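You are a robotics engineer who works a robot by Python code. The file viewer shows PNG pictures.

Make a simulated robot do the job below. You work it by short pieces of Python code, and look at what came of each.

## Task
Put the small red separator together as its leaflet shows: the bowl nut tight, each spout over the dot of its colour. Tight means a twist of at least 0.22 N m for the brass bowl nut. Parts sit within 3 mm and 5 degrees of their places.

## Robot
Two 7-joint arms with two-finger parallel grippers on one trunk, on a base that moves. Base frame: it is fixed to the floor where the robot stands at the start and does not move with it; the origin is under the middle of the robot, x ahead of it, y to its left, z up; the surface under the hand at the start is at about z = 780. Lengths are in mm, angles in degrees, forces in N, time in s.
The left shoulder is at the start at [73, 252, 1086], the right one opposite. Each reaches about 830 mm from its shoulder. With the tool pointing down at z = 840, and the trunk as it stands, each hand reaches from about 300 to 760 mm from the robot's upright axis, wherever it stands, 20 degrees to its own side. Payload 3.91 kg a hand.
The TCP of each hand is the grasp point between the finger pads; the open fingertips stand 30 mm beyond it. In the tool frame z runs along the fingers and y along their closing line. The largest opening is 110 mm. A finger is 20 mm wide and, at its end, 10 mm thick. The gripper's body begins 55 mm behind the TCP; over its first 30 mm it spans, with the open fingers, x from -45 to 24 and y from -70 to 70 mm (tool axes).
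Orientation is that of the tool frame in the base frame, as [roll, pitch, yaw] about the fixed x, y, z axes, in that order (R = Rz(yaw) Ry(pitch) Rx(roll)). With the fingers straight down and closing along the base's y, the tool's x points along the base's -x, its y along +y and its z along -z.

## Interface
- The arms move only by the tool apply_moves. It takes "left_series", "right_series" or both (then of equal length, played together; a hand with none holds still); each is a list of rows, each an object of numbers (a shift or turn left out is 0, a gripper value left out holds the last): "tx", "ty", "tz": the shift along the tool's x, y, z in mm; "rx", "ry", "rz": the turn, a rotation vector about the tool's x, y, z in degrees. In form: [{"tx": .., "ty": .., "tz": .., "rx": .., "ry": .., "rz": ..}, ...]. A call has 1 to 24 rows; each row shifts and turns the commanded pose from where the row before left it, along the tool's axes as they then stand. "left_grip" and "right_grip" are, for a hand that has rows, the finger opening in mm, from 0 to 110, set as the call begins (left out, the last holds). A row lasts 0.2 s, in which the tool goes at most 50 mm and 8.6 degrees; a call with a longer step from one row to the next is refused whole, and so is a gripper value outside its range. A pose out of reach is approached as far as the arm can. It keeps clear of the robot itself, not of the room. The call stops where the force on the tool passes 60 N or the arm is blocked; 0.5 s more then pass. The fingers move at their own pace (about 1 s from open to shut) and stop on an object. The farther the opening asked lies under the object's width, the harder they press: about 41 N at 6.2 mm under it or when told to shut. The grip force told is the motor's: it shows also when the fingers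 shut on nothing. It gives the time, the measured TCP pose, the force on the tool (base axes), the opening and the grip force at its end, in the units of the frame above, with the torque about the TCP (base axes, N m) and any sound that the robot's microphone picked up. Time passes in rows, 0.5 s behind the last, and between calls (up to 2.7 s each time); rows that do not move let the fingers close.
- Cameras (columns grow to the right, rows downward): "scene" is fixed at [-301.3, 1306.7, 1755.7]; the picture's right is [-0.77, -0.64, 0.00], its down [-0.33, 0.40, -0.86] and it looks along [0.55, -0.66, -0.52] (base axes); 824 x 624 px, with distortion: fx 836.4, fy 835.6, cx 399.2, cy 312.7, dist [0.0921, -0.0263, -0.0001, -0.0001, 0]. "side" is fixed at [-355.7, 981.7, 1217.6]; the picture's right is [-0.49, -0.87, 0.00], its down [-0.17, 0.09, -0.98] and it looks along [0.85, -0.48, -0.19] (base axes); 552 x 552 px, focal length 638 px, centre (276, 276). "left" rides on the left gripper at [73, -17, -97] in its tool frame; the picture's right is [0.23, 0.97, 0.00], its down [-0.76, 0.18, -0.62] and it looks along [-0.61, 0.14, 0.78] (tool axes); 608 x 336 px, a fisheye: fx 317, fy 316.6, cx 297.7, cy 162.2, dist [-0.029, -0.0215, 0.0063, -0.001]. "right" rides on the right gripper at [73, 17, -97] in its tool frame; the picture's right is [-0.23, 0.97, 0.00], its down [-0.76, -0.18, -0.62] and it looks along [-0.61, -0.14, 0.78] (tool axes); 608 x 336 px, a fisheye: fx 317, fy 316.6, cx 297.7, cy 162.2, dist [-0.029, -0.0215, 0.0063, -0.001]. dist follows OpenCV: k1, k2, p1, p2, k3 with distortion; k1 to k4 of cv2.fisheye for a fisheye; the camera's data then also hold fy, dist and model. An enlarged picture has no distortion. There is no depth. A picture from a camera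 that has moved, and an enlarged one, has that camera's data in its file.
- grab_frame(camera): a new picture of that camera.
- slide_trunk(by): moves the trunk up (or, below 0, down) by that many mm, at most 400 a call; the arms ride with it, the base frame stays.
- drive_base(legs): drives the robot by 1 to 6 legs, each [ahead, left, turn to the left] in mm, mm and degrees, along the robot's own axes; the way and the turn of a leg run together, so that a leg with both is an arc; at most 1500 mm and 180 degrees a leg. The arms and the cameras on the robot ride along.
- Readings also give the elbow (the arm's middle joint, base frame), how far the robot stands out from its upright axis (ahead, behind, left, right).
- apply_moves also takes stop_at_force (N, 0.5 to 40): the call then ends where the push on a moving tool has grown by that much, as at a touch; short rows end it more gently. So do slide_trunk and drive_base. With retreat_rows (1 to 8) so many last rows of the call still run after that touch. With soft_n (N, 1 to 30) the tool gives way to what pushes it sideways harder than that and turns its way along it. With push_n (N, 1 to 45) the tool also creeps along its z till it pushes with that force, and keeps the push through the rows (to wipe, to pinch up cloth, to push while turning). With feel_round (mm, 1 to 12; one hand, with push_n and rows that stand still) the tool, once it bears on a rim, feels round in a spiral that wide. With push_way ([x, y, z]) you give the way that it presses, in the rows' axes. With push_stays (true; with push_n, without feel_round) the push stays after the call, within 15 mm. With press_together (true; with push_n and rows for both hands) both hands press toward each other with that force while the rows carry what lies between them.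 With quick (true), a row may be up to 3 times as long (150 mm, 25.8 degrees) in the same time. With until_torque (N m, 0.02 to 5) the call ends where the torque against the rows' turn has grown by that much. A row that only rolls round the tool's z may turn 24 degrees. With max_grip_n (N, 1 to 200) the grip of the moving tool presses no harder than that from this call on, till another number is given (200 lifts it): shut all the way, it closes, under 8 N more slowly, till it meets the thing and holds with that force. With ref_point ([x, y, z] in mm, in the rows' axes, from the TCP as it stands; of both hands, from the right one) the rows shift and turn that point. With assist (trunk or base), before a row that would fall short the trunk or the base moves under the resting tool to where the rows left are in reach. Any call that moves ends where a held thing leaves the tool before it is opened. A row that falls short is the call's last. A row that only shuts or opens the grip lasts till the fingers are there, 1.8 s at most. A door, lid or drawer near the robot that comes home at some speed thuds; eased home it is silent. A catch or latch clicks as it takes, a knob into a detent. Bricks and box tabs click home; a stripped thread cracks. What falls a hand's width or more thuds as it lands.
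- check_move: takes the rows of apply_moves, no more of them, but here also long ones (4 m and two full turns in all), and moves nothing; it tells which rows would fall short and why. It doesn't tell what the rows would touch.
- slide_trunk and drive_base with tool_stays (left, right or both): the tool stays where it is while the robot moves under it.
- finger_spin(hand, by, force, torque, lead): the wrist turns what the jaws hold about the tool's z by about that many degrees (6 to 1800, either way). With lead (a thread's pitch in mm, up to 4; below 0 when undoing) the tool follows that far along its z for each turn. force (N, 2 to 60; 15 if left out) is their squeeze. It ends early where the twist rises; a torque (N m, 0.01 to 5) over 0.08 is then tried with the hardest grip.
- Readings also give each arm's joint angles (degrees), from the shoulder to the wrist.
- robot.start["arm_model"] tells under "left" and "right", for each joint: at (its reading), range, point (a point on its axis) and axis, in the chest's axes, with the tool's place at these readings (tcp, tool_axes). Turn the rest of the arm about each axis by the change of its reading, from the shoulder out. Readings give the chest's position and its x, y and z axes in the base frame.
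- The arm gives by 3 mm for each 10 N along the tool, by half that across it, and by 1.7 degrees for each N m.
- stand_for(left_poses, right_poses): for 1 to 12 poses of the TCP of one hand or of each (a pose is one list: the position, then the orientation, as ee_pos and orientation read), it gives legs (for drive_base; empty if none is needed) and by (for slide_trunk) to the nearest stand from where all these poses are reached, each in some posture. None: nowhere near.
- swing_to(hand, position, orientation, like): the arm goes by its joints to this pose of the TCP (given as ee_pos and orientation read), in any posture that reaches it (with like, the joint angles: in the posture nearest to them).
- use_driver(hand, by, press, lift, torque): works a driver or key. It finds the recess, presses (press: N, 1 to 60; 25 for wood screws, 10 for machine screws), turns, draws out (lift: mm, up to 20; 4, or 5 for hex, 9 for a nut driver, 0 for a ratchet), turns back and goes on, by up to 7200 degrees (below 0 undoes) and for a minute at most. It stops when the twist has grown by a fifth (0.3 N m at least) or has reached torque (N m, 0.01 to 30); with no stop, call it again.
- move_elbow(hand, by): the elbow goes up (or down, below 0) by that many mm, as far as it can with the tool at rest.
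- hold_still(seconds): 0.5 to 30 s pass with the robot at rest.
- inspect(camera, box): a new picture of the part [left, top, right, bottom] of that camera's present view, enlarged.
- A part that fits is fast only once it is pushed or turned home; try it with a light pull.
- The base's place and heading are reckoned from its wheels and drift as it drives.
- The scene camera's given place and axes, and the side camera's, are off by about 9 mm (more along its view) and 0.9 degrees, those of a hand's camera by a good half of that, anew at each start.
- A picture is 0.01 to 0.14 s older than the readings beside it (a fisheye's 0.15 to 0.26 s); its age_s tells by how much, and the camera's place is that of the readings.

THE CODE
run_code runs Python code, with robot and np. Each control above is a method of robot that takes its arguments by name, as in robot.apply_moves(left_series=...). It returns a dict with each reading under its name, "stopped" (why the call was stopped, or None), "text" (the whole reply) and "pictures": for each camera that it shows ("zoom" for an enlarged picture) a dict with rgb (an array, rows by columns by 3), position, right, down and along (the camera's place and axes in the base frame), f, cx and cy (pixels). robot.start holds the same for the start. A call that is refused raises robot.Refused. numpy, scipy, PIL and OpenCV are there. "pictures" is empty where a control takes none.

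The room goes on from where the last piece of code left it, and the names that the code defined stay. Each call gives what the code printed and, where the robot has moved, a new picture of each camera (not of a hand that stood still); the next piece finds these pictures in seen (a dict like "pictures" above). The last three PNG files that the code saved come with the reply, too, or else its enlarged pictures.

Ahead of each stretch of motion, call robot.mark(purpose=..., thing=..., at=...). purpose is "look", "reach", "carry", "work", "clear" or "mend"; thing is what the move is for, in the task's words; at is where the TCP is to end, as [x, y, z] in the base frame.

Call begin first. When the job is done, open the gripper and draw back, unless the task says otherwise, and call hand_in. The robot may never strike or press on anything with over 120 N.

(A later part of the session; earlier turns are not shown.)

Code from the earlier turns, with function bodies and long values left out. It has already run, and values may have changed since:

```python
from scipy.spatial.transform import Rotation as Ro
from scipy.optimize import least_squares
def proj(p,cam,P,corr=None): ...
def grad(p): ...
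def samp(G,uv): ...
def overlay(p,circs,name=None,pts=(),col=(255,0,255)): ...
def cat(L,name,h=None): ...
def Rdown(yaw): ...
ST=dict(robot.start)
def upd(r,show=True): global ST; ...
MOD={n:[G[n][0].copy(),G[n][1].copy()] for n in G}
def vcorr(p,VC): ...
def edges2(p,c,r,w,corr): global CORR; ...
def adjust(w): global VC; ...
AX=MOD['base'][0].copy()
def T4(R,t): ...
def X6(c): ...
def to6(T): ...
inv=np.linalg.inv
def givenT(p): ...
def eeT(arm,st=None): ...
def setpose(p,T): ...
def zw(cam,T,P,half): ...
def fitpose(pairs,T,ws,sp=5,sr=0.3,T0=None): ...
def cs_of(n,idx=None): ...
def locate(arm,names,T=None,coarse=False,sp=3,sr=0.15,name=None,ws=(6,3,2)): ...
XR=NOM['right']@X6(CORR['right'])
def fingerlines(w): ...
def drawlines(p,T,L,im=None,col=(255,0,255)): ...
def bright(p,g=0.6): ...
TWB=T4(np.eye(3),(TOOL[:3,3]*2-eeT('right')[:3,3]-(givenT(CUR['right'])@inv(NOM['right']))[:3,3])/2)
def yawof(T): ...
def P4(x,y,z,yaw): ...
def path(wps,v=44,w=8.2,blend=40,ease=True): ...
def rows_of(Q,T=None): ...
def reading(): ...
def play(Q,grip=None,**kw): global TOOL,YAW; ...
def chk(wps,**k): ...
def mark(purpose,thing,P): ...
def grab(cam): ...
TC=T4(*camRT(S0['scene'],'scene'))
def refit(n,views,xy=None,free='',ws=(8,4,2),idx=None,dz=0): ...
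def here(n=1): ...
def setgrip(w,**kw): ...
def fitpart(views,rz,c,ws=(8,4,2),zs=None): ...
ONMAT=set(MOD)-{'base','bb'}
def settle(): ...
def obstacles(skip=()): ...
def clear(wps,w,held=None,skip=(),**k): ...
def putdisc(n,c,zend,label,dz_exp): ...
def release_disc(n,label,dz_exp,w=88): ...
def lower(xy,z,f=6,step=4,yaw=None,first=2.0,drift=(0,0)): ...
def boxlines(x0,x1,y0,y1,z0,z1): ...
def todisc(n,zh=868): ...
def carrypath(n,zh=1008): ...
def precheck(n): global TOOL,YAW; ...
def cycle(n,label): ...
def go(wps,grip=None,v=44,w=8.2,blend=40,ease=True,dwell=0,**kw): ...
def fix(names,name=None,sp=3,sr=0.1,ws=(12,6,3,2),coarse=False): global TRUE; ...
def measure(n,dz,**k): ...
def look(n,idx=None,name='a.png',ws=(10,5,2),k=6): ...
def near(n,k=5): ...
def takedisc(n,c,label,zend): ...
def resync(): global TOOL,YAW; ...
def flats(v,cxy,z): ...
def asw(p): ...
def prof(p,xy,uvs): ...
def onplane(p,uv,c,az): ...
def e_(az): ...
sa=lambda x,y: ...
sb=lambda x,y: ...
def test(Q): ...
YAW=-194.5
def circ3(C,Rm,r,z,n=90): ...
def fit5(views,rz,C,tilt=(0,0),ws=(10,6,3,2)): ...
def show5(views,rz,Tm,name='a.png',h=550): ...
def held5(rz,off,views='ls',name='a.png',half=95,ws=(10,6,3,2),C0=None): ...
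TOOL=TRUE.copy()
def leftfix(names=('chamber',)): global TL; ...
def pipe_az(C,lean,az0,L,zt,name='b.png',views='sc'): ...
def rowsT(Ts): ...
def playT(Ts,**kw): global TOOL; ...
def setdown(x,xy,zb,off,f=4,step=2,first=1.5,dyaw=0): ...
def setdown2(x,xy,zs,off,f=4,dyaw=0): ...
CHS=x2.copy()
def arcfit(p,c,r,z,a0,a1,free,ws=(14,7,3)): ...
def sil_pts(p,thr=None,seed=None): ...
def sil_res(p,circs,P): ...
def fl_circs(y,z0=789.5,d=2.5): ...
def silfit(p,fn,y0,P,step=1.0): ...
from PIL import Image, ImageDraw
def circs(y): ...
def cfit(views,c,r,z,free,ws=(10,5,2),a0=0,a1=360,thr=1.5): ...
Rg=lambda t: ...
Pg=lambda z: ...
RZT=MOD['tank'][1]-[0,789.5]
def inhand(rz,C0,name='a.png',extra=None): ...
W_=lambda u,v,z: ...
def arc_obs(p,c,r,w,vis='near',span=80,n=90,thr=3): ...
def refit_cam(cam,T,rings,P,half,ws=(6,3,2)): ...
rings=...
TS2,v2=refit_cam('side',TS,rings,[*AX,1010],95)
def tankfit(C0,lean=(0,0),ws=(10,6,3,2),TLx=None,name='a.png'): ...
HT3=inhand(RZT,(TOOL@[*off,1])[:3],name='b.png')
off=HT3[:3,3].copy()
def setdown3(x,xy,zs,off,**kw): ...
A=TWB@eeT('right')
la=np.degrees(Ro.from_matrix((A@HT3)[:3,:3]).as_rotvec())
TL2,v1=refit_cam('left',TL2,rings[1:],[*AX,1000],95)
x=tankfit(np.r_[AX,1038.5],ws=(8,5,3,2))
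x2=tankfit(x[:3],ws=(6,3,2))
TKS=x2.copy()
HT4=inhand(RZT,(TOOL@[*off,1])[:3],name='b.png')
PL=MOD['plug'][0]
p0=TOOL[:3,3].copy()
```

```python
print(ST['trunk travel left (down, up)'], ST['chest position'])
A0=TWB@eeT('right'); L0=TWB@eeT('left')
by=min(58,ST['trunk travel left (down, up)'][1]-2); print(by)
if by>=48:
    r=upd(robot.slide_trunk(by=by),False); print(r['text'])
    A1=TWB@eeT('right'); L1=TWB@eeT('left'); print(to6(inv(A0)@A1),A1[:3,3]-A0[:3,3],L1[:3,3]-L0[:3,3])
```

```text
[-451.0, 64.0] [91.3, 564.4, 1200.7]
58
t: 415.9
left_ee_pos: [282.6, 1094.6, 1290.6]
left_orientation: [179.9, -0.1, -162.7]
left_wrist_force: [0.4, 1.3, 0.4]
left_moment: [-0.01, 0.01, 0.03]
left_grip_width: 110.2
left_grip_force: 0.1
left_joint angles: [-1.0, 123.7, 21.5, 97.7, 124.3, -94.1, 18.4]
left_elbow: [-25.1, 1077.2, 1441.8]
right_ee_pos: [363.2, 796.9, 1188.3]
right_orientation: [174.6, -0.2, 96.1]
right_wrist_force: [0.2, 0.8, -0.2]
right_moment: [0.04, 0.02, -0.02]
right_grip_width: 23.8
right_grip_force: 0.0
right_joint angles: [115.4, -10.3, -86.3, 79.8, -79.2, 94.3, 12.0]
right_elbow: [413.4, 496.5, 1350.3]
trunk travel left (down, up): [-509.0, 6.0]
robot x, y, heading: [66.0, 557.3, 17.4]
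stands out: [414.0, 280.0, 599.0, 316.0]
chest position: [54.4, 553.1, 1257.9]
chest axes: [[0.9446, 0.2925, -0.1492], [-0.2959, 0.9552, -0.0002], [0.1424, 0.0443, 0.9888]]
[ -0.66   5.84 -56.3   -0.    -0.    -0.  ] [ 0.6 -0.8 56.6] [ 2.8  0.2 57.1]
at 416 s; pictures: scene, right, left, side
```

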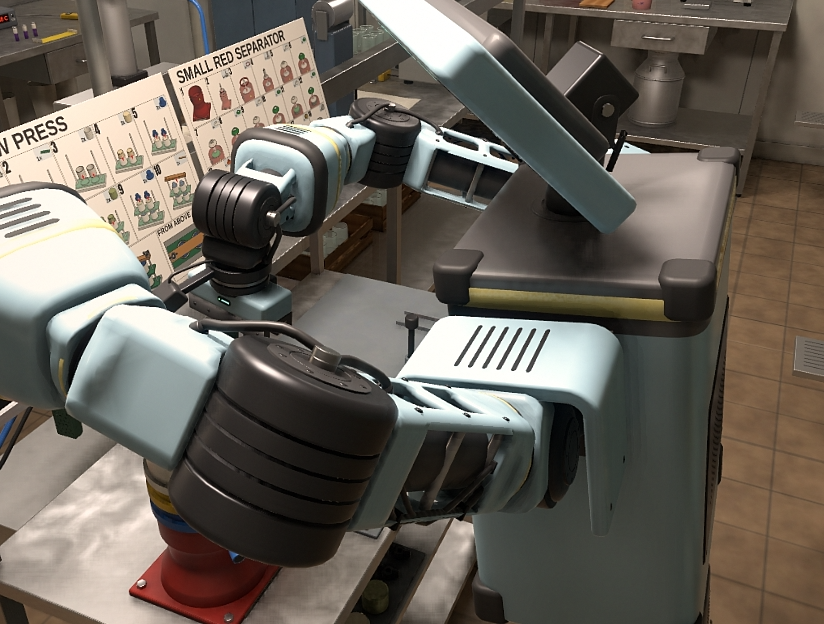

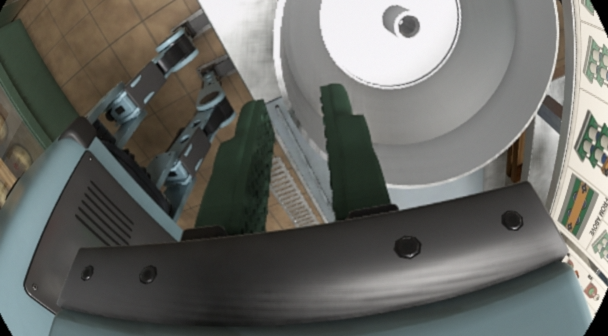

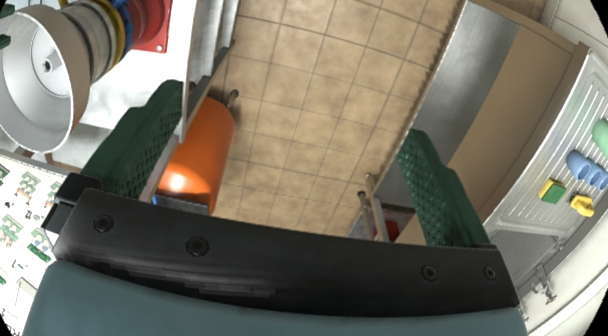

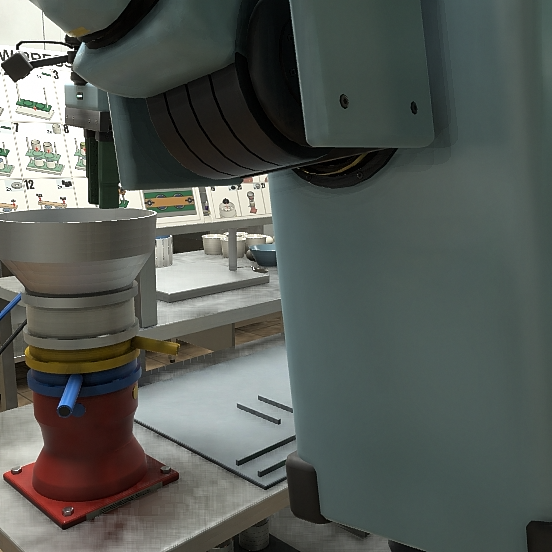

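```python
TOOL[:3,3]+=A1[:3,3]-A0[:3,3]
grab('left'); grab('scene'); grab('side')
TL2=L1@inv(L0)@TL2
TL2,v1=refit_cam('left',TL2,rings[1:]+[([*TKS[:2],1038.4+11.8],71.2)],[*AX,1000],95,ws=(8,5,3,2)); TL=TL2
vp=zw('scene',TC,[*PL,850],80)
cs=[([*PL,911.5],12.5),([*PL,887],12.5),([*PL,819.4],12),([*PL,789.5],12)]
cat([overlay(bright(vp,0.7),cs),overlay(bright(v1,0.8),rings)],'a.png',h=620)
p0=TOOL[:3,3].copy()
for yw in(-84,):
    E=AX+115*e_(-78)
    print(yw,test([[*p0[:2],1190,YAW],[*(0.7*p0[:2]+0.3*PL),1185,YAW],[*PL,960,yw],[*PL,892,yw],[*PL,950,yw],[*(E*0.6+PL*0.4),1180,yw],[*E,1275,yw],[*(AX+80*e_(-78)),1275,yw],[*AX,1240,yw],[*AX,1150,yw],[*AX,1260,yw]]))
```

```text
left shift [-2.47 -1.01  0.94] 0.24980630987240982 261
-84 right hand would fall short: row 11 (row 11: the arm would meet the robot's body; short by 11.0 mm and 0.0 degrees; no clear posture reaches the last pose from here; it does with the base 100.0 mm ahead and 0.0 to the left; it does with the tool turned by [15.0, 2.0, 0.0] degrees about the base axes; with assist the robot looks for a place from which the rows are in reach)
at 416 s; pictures: scene, side, a.png
```

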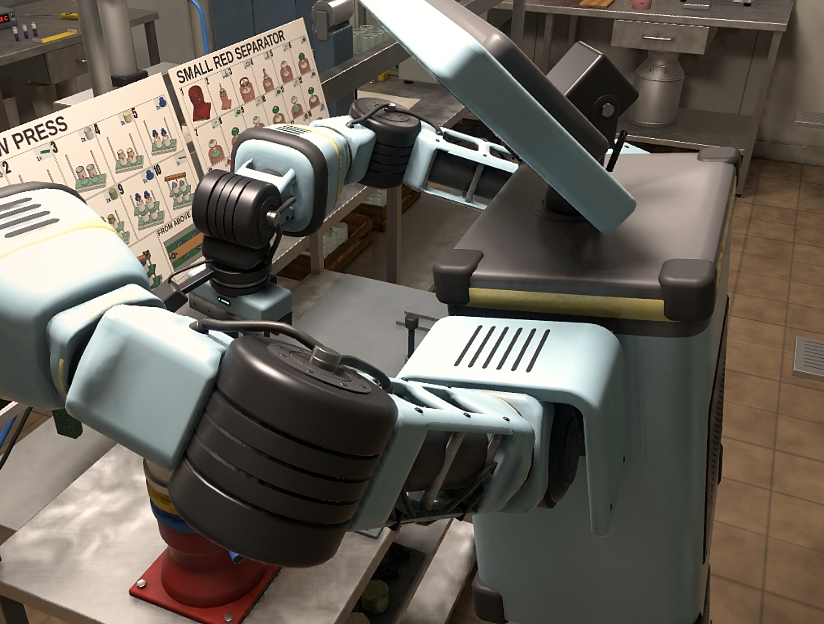

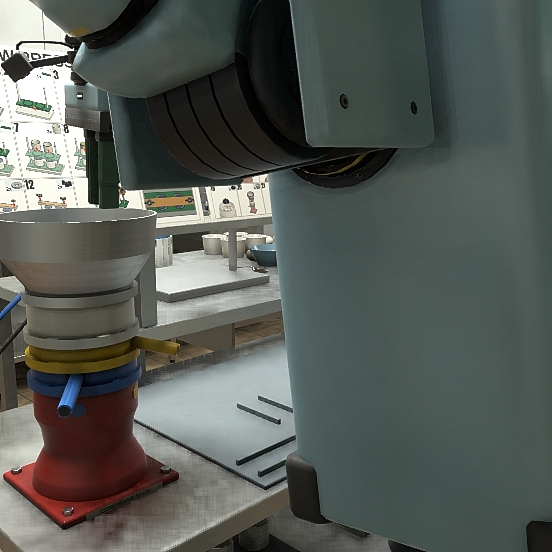

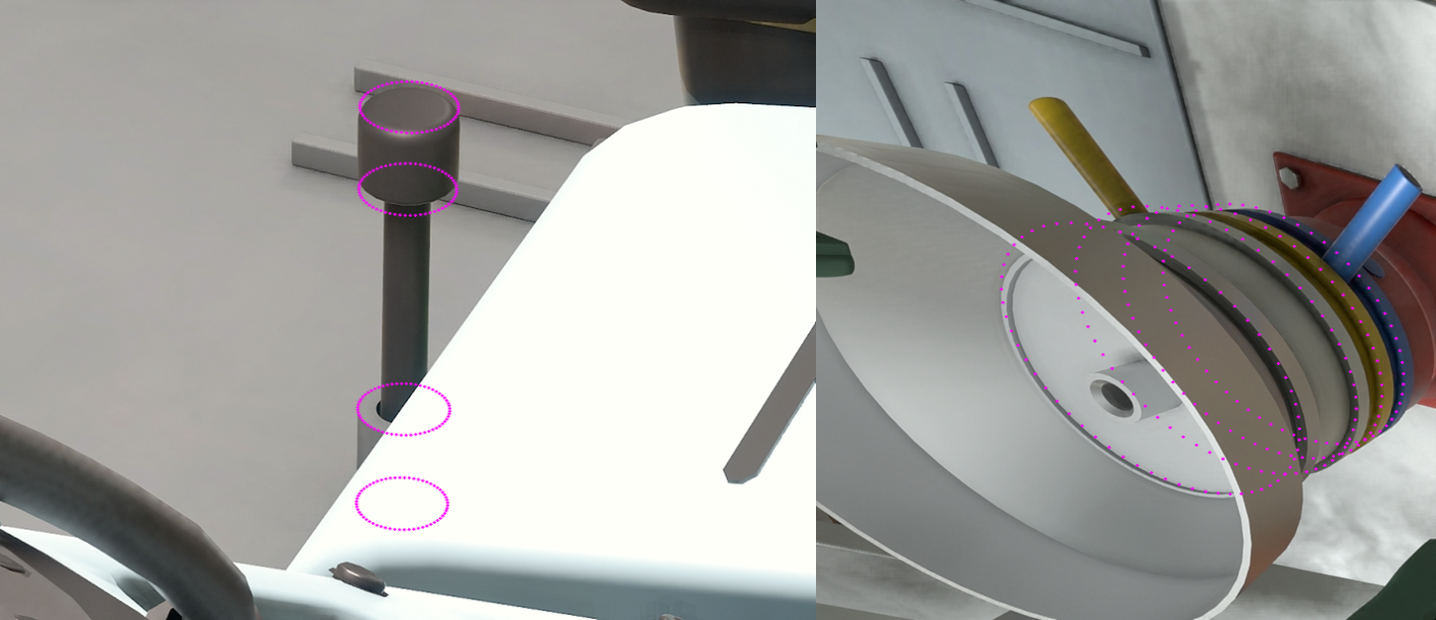

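```python
wps=[[*(0.75*p0[:2]+0.25*PL),1185,YAW],[*(0.04*p0[:2]+0.96*PL),985,YAW],[*PL,955,YAW]]
clear(wps,42,blend=40); chk(wps,blend=40)
mark('reach','plug',[*PL,899])
go(wps,grip=42,blend=40,dwell=3)
TRUE=T4(Rdown(YAW),(TWB@eeT('right'))[:3,3]+[0,-1.6,0]); grab('right')
vp=zw('right',TRUE@XR,[*PL,865],45)
cs=[([*PL,909],12.5),([*PL,889.5],12.5),([*PL,819.4],12),([*PL,819.4],7.15),([*PL,789.5],12)]
overlay(bright(vp,0.55),cs,'a.png')
```

```text
rows 17 clearance {'sep': 13.6, 'plug': 16.0}
every row is in reach
t 420.1 stop: None | at [554.46 248.94 953.48] yaw -84.0 | off plan [-0.62  3.56 -1.52] | F [-0.8, 0.0, -0.5] M [-0.02, 0.04, 0.01] grip 41.8 0.1
    ["right joints allow a turn about the tool's z of: [220.0, -120.0]"]
at 420 s; pictures: scene, right, side, a.png
```

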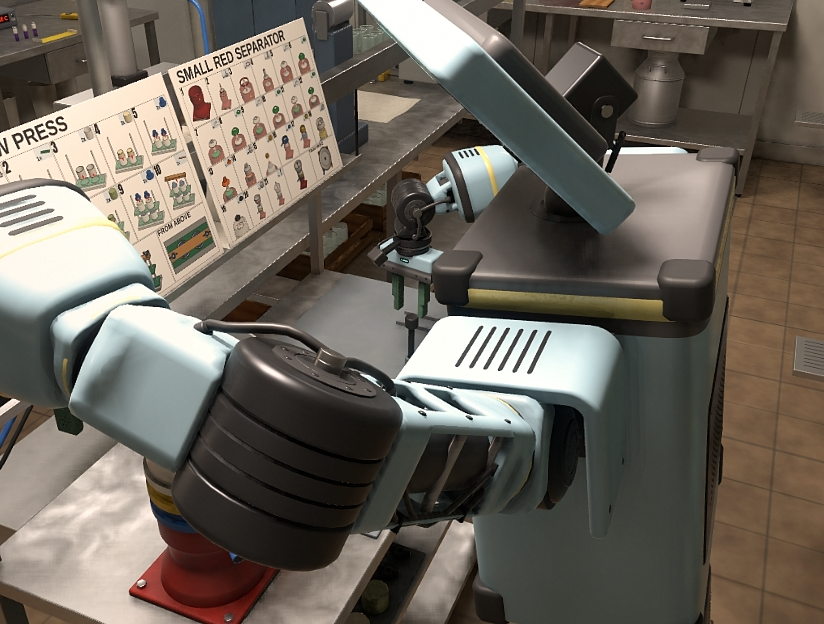

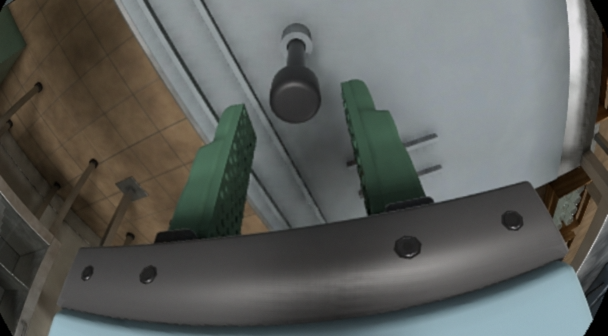

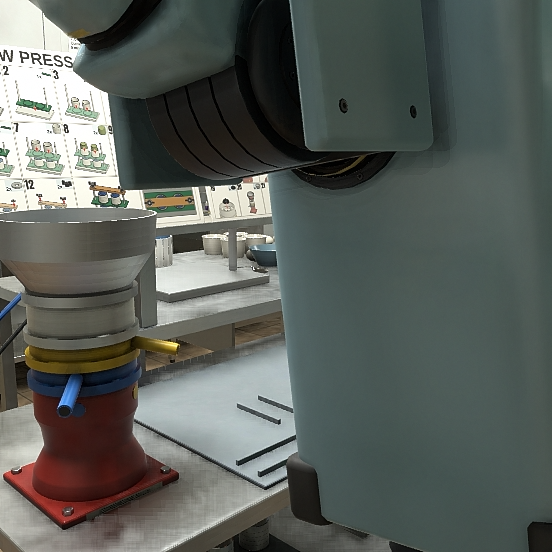

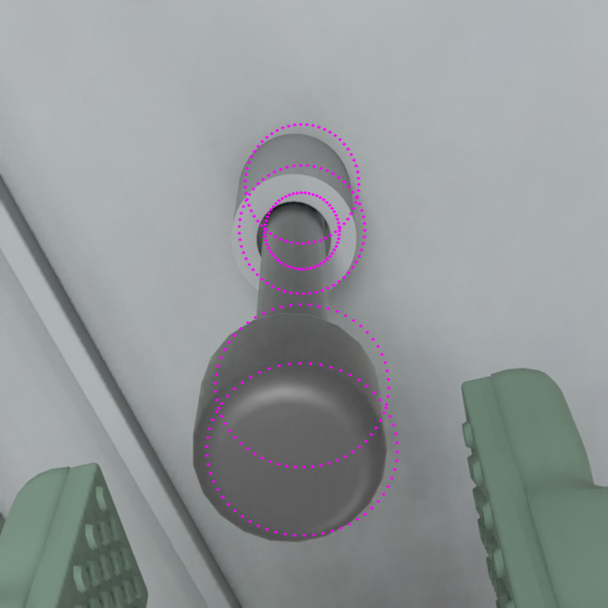

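```python
ch,e,m=fitpart([vp],MOD['plug'][1],[PL[0]-1.5,PL[1]-1.5,0],ws=(10,5,2),zs=1); print('holder',ch,e,m)
P=sil_pts(vp,thr=62,seed=(290,450))
print(vp['rgb'][450,290],vp['rgb'][560,290],vp['rgb'][450,180],vp['rgb'][350,290])
P=P[P[:,1]>325][::3]
def hd_circs(y,d=2.5):
    cx,cy,R,zt=y
    return [([cx,cy,889.5],R)]+[([cx,cy,zt-d+d*np.sin(t)],R-d+d*np.cos(t)) for t in(0,0.4,0.8,1.2)]
yh,e=silfit(vp,hd_circs,[ch[0],ch[1],12.5,911.5],P,step=0.6); print('head',yh,e)
im=np.array(overlay(bright(vp,0.55),hd_circs(yh)[:3]+[([ch[0],ch[1],z],r) for r,z in MOD['plug'][1]]))
for a_,b_ in P.astype(int): im[b_,a_]=(255,255,0)
Image.fromarray(im).save('a.png')
```

```text
holder [553.33 244.01   0.  ] 0.23481691879475972 128
[46 45 45] [68 73 73] [92 96 98] [36 37 37]
head [553.2  243.64  12.93 908.62] 0.46476407853229174
at 420 s; pictures: a.png
```

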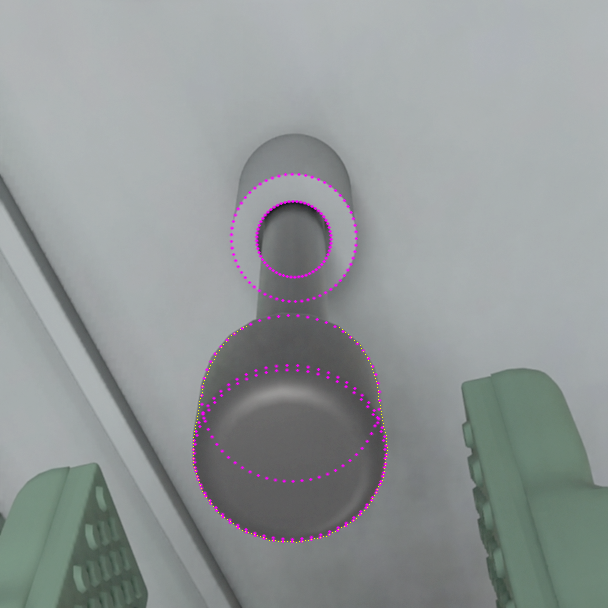

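```python
TOOL[:3,3]=TRUE[:3,3]; PLx=np.array([553.25,243.8])
MOD['plug'][0]=ch[:2].copy()
go([[*PLx,938,YAW],[*PLx,897.5,YAW]],grip=36,v=18,blend=8,dwell=3)
grab('right'); vp=zw('right',TOOL@XR,[*PLx,870],42)
zr=(TWB@eeT('right'))[2,3]; TRUE=TOOL.copy(); TRUE[2,3]=zr; vp=setpose(vp,TRUE@XR)
c2,e,m=fitpart([vp],MOD['plug'][1],[*ch[:2],0],ws=(10,5,2),zs=1); print('holder',c2,e,m,(inv(TRUE)@[*c2[:2],819.4,1])[:3])
overlay(bright(vp,0.55),hd_circs([*c2[:2],12.9,909])[:3]+[([c2[0],c2[1],z],r) for r,z in MOD['plug'][1]],'a.png')
```

```text
t 422.0 stop: None | at [552.36 245.44 896.08] yaw -84.0 | off plan [-0.89  1.64 -1.42] | F [0.0, 0.0, 0.8] M [-0.02, 0.02, 0.0] grip 35.7 0.1
    ["right joints allow a turn about the tool's z of: [220.0, -120.0]"]
holder [553.66 243.96   0.  ] 0.24899680161210308 112 [ 0.12  0.43 76.68]
at 422 s; pictures: scene, right, side, a.png
```

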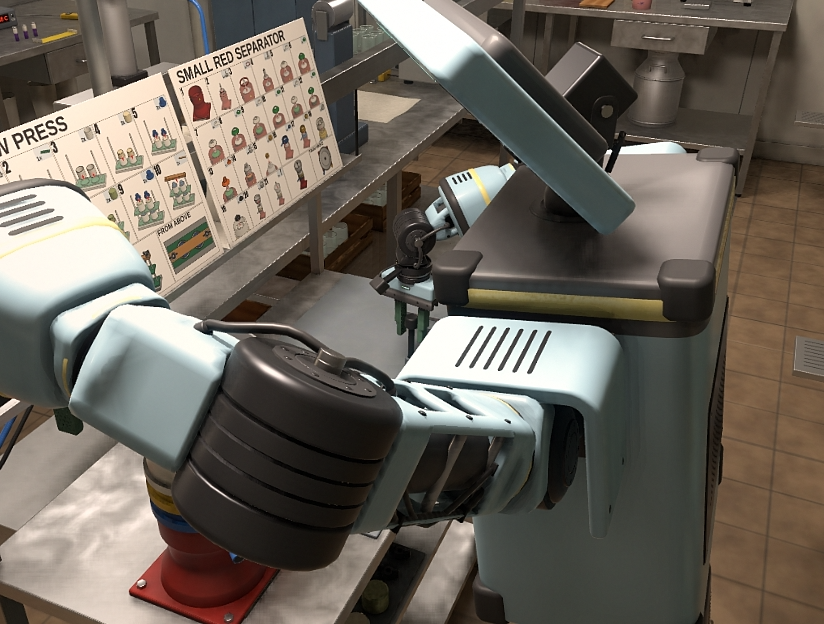

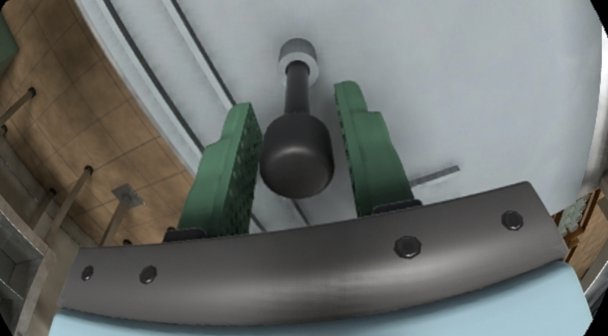

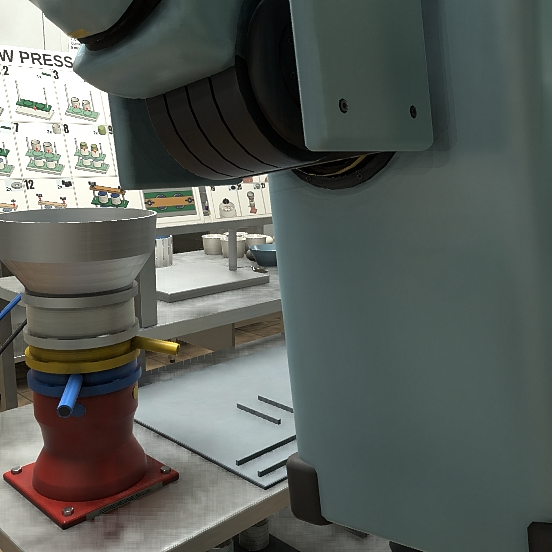

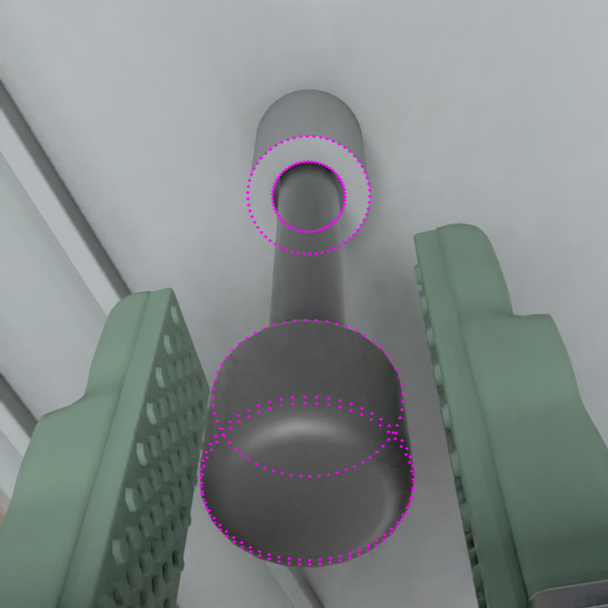

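```python
setgrip(0,max_grip_n=30); settle()
TOOL[:3,3]=[*(ch[:2]-(TOOL[:3,:3]@[0.12,0.43,0])[:2]),zr]
off=np.array([0.1,0.1,zr-789.5]); print(off)
grab('right'); vp=zw('right',TOOL@XR,[*PLx,870],42); overlay(bright(vp,0.55),hd_circs([*ch[:2],12.9,909])[:3]+[([ch[0],ch[1],z],r) for r,z in MOD['plug'][1]],'a.png')
p0=TOOL[:3,3].copy(); BS=AX+[0.4,-0.3]; ed=(p0[:2]-BS)/np.linalg.norm(p0[:2]-BS)
wps=[[*p0[:2],962,YAW],[*(BS+150*ed),1268,YAW],[*(BS+62*ed),1268,YAW],[*BS,1218,YAW],[*BS,1200,YAW]]
Q=path(wps,blend=22); Q=np.vstack([[*p0[:2],p0[2]+5,YAW],Q]); print(len(Q))
for q in Q: print(round(np.linalg.norm(q[:2]-BS)),round(np.linalg.norm(q[:2]-p0[:2]),1),round(q[2]),'tip',round(q[2]-off[2]))
print(test(np.vstack([Q,[*BS,1145,YAW]])[-24:]))
```

```text
t 423.2 stop: None grip 24.7 24.5 F [-0.5, 0.2, 0.1] M [-0.03, 0.0, -0.01]
[  0.1    0.1  106.58]
21
574 0.0 901 tip 794
574 0.0 913 tip 807
574 0.3 946 tip 839
550 24.1 979 tip 873
515 59.0 1005 tip 898
480 93.9 1030 tip 923
445 128.8 1055 tip 948
411 163.7 1080 tip 974
376 198.6 1105 tip 999
341 233.5 1130 tip 1024
306 268.4 1156 tip 1049
271 303.3 1181 tip 1074
236 338.2 1206 tip 1099
201 373.1 1231 tip 1125
166 408.0 1256 tip 1150
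126 448.7 1268 tip 1161
83 491.7 1268 tip 1161
43 531.0 1253 tip 1146
15 559.5 1230 tip 1123
1 572.8 1211 tip 1104
0 574.2 1200 tip 1093
every row is in reach
at 424 s; pictures: scene, right, side, a.png
```

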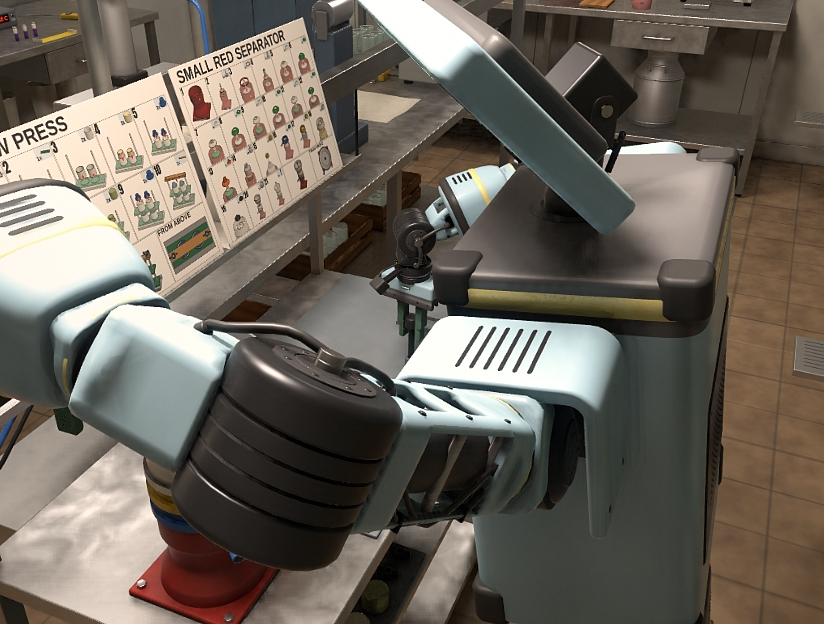

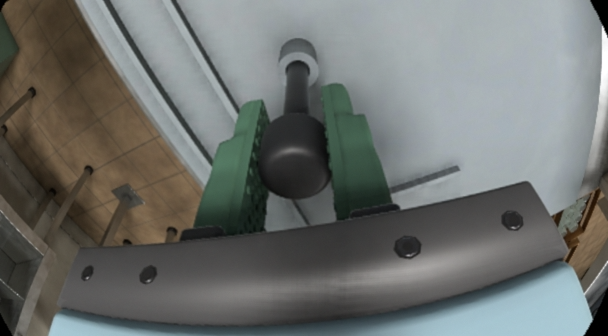

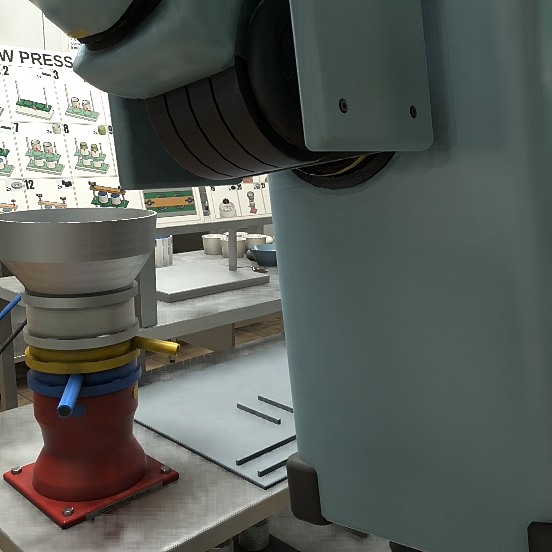

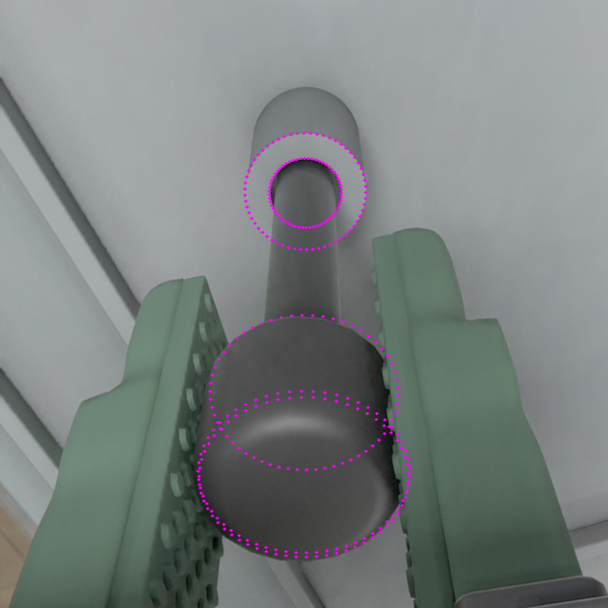

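```python
Q2=np.vstack([[*p0[:2],901,YAW],[*p0[:2],911,YAW],[*p0[:2],926,YAW],[*p0[:2],950,YAW],Q[3:],Q[-1:],Q[-1:]])
mark('carry','plug',[*BS,1160])
play(Q2); settle(); ONMAT.discard('plug')
MOD['tankS']=[BS.copy(),RZT+[0,1038.4]]
grab('right'); grab('left'); grab('side')
TRUE=T4(Rdown(YAW),(TWB@eeT('right'))[:3,3]+[0,-1.6,0])
vs=[zw('right',TRUE@XR,[*BS,1088],32),zw('left',TL,[*BS,1095],45)]
tip=(TRUE@[*off,1])[:3]
cs=[([*BS,1079.6],11.9),([*BS,1079.6],8.9),(tip,6)]
cat([overlay(bright(v,0.7),cs) for v in vs],'a.png',h=608)
```

```text
t 428.6 stop: None | at [ 458.36  809.94 1205.78] yaw -84.0 | off plan [ 0.68 -0.2   5.78] | F [-0.4, -0.6, -0.1] M [0.02, 0.02, 0.02] grip 24.3 23.8
    ["right joints allow a turn about the tool's z of: [180.0, -160.0]"]
at 429 s; pictures: scene, right, side, a.png
```

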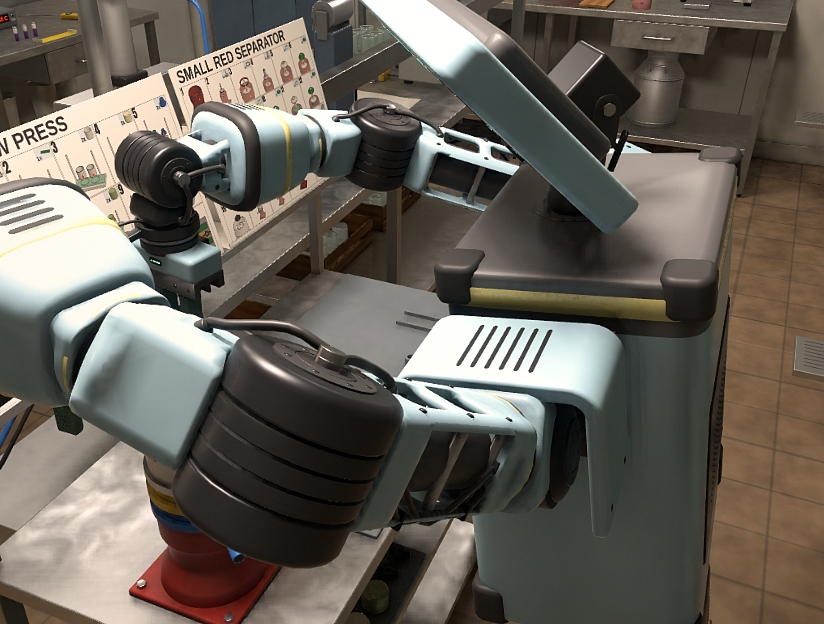

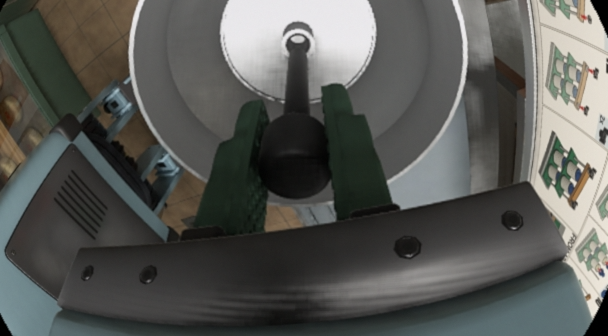

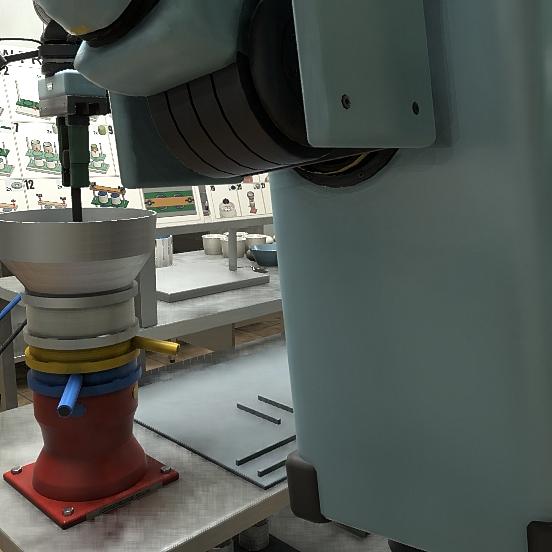

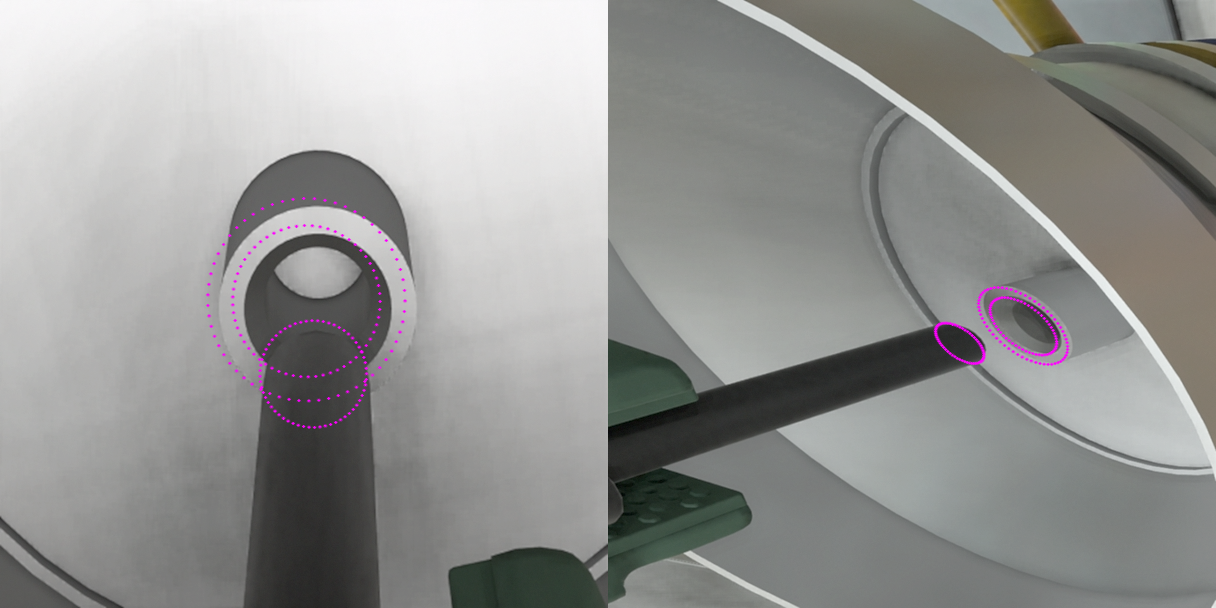

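```python
def plugfix(name='a.png'):
    global TRUE,TL
    grab('right'); grab('left')
    T0=T4(TOOL[:3,:3],(TWB@eeT('right'))[:3,3]+[-1.3,-0.8,0])@XR
    va=zw('right',T0,[*BS,1085],28); vb=zw('right',T0,[*BS,1130],125)
    C=cs_of('tankS')
    T,e,n=fitpose([(va,C[2:]),(vb,C[:2])],T0,(12,6,3,2),3,0.15,T0); TRUE=T@inv(XR); va=setpose(va,T)
    print('right res %.2f n %d'%(e,n),TRUE[:3,3]-[*BS,0],to6(inv(T0)@T)[3:])
    la=zw('left',TL,[*BS,1090],30); lb=zw('left',TL,[*BS,1125],120)
    T,e,n=fitpose([(la,C[2:]),(lb,C[:2])],TL,(8,5,3,2),1.5,0.05,TL); print('left res %.2f n %d'%(e,n),T[:3,3]-TL[:3,3]); la=setpose(la,T); lb=setpose(lb,T)
    return va,la,lb
va,la,lb=plugfix()
def stemfit(views,P0,z0,z1,r=6.0):
    """fit the xy of the stem's axis at heights z0, z1 from its two outline edges in each view"""
    y=np.r_[P0,P0].astype(float)
    def edgepts(p,y,t):
        A=np.array([y[0],y[1],z0]); B=np.array([y[2],y[3],z1]); c=A+(B-A)*t; d=c-givenT(p)[:3,3]; ax=(B-A)/np.linalg.norm(B-A)
        n=np.cross(ax,d); n/=np.linalg.norm(n); return c+r*n,c-r*n,ax
    for w in(12,6,3):
        obs=[]
        for p,(ta,tb) in views:
            gx,gy=grad(p); H,W=p['rgb'].shape[:2]
            for t in np.linspace(ta,tb,25):
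                for k in(0,1):
                    e=edgepts(p,y,t); uv=proj(p,p['cam'],e[k])[0]; T=proj(p,p['cam'],e[k]+e[2]*0.1)[0]-uv; T/=np.linalg.norm(T); N=np.array([T[1],-T[0]])
                    if not(15<uv[0]<W-15 and 15<uv[1]<H-15): continue
                    s=np.arange(-w,w+.01,.25); Uv=(uv+N*s[:,None])[None]; g=np.linalg.norm(samp(gx,Uv)*N[0]+samp(gy,Uv)*N[1],axis=2)[0]; j=g.argmax()
                    if 0<j<len(s)-1 and g[j]>3: obs.append((p,t,k,Uv[0,j],N))
        f=lambda y:np.r_[[(E-proj(p,p['cam'],edgepts(p,y,t)[k])[0])@N for p,t,k,E,N in obs],(y[:2]-y[2:])*0.05]
        s=least_squares(f,y,loss='cauchy',f_scale=1.5); y=s.x
    print('stem at z0',y[:2]-BS,'at z1',y[2:]-BS,'res %.2f n %d'%(np.median(np.abs(s.fun)),len(obs))); return y
tip=(TRUE@[*off,1])[:3]; print('model tip',tip-[*BS,0])
vr2=zw('right',TRUE@XR,tip+[0,0,45],45); sv=zw('side',TS2,tip+[0,0,60],40)
ys=stemfit([(va,(0.08,0.9)),(vr2,(0.08,0.9)),(la,(0.08,0.9)),(lb,(0.08,0.7))],tip[:2],tip[2],tip[2]+90)
cs=[([*BS,1079.6],11.9),([*BS,1079.6],8.9),([*ys[:2],tip[2]],6),([*ys[2:],tip[2]+90],6),([*(ys[:2]+ys[2:])/2,tip[2]+45],6)]
cat([overlay(bright(v,0.7),cs) for v in (va,la,sv)],'a.png',h=520)
```

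```text
right res 0.29 n 202 [  -0.69   -1.09 1205.2 ] [ 0.03 -0.01 -0.01]
left res 0.25 n 232 [ 0.87 -0.82  0.55]
model tip [  -0.62   -0.92 1098.62]
stem at z0 [-0.19 -0.95] at z1 [-0.73 -0.87] res 0.50 n 157
at 429 s; pictures: a.png
```

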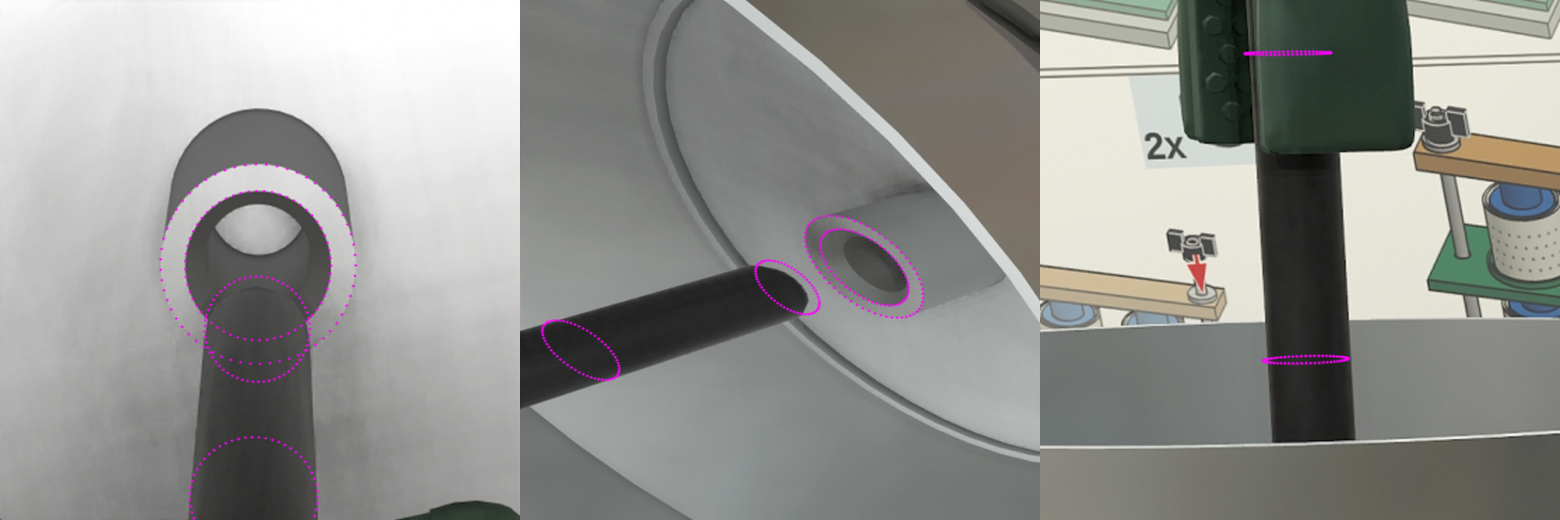

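```python
TOOL[:3,3]=TRUE[:3,3]; D=TOOL[:2,3]+(BS-ys[:2])+[0.25,0]
Q=np.array([[*D,z,YAW] for z in[1202,1197,1192,1188,1185,1182,1179,1175,1171,1167,1164,1161.5,1159.5,1157.5,1155.5]])
play(Q,stop_at_force=4); settle(); print(ST['right_mean force'],ST['right_moment'])
va,la,lb=plugfix(); tip=(TRUE@[*off,1])[:3]; print('model tip',tip-[*BS,0])
cat([overlay(bright(v,0.7),[([*BS,1079.6],11.9),([*BS,1079.6],8.9)]) for v in (va,la)],'a.png',h=520)
```

```text
t 432.6 stop: stopped in row 15 (right hand): the force on the tool changed by as much as was asked; the commanded pose now lies on the row's line, as far along as the tool got | at [ 458.46  812.04 1158.98] yaw -84.0 | off plan [1.02 2.04 3.48] | F [-0.2, -0.4, 0.0] M [0.01, -0.03, 0.03] grip 24.4 24.4
    ["right joints allow a turn about the tool's z of: [180.0, -160.0]", "stopped in row 15 (right hand): the force on the tool changed by as much as was asked; the commanded pose now lies on the row's line, as far along as the tool got"]
[0.01, 0.06, 0.07] [-0.01, -0.02, 0.01]
right res 0.27 n 189 [  -0.49   -0.12 1158.77] [ 0.02 -0.   -0.  ]
left res 0.25 n 204 [ 0.82 -0.8   0.57]
model tip [  -0.4     0.03 1052.19]
at 433 s; pictures: scene, right, side, a.png
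```

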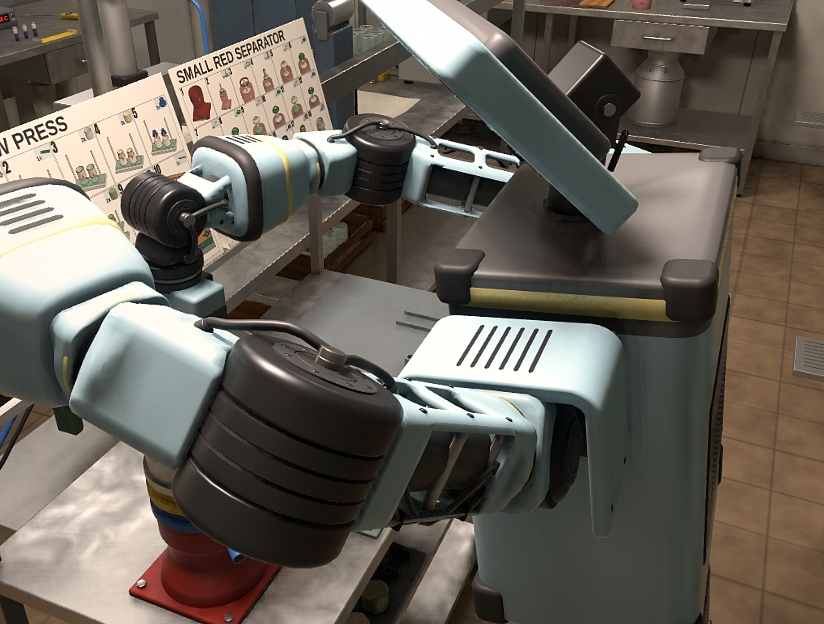

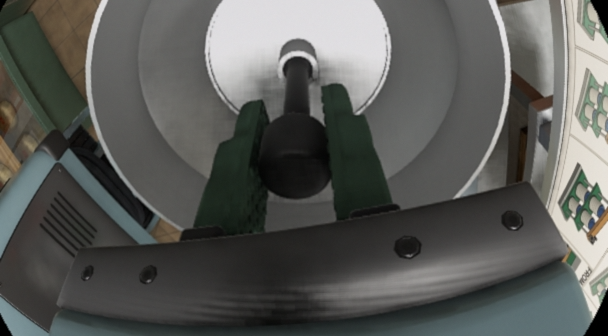

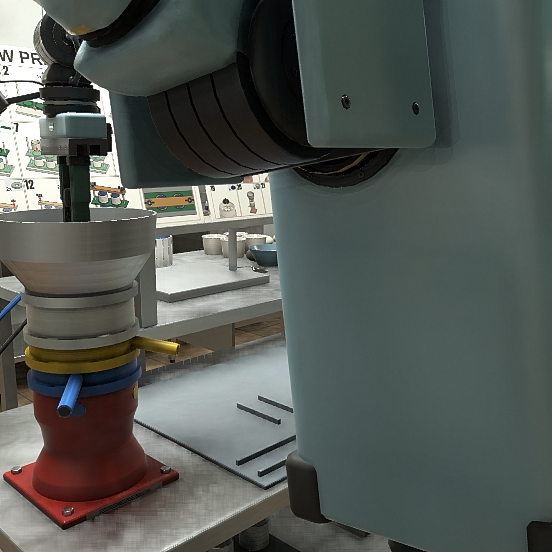

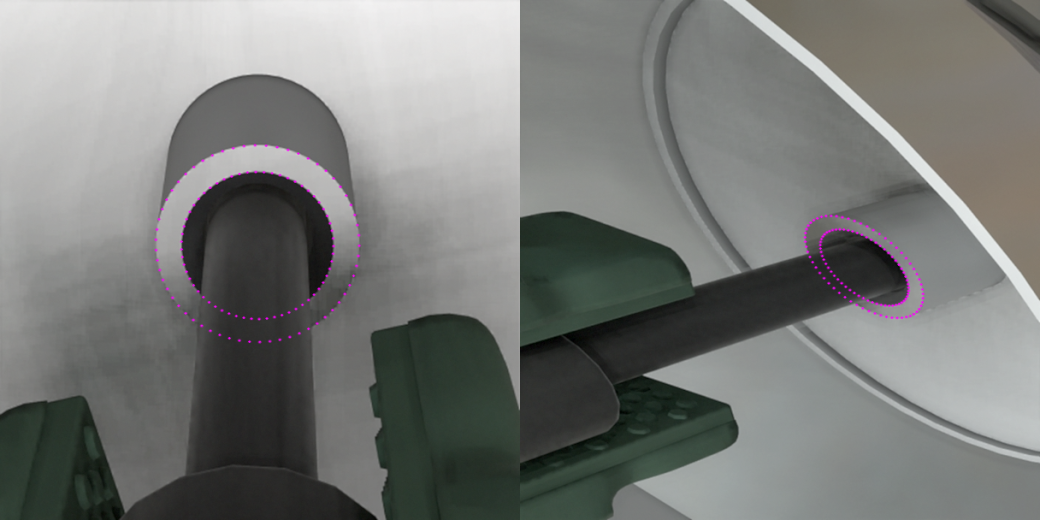

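```python
TOOL[:3,3]=TRUE[:3,3]; p0=TOOL[:3,3].copy(); END=W_(610,380,1215)
mark('clear','plug',END)
setgrip(48,max_grip_n=200); settle()
va,la,lb=plugfix(); vr2=zw('right',TRUE@XR,[*BS,1115],45)
ys=stemfit([(va,(0.35,0.9)),(vr2,(0.35,0.9)),(la,(0.35,0.9)),(lb,(0.35,0.8))],BS,1052.5,1142.5)
vh=zw('right',TRUE@XR,[*BS,1160],26); vl=zw('left',TL,[*BS,1150],45)
hc=[([*ys[2:],z],12.9) for z in(1152.5,1170)]
cat([overlay(bright(v,0.6),hc) for v in (vh,vl)],'a.png',h=520)
wps=[[*p0[:2],1222,YAW],[*END,YAW]]
print(test(path(wps,blend=14))); print(np.round(path(wps,blend=14)-[*BS,0,0],0))
```

```text
t 433.7 stop: None grip 48.6 0.1 F [0.5, -0.1, -0.7] M [0.0, 0.0, 0.01]
right res 0.27 n 187 [  -0.53   -0.09 1158.81] [ 0.03 -0.   -0.  ]
left res 0.26 n 201 [ 0.79 -0.77  0.57]
stem at z0 [ 0.63 -0.5 ] at z1 [-0.35  0.63] res 0.72 n 159
every row is in reach
[[  -0.   -0. 1176.  -84.]
 [  -0.   -0. 1208.  -84.]
 [   3.  -35. 1221.  -84.]
 [   6.  -78. 1220.  -84.]
 [  10. -120. 1219.  -84.]
 [  14. -163. 1218.  -84.]
 [  17. -206. 1217.  -84.]
 [  21. -243. 1216.  -84.]
 [  23. -266. 1215.  -84.]
 [  24. -277. 1215.  -84.]]
at 435 s; pictures: scene, right, side, a.png
```

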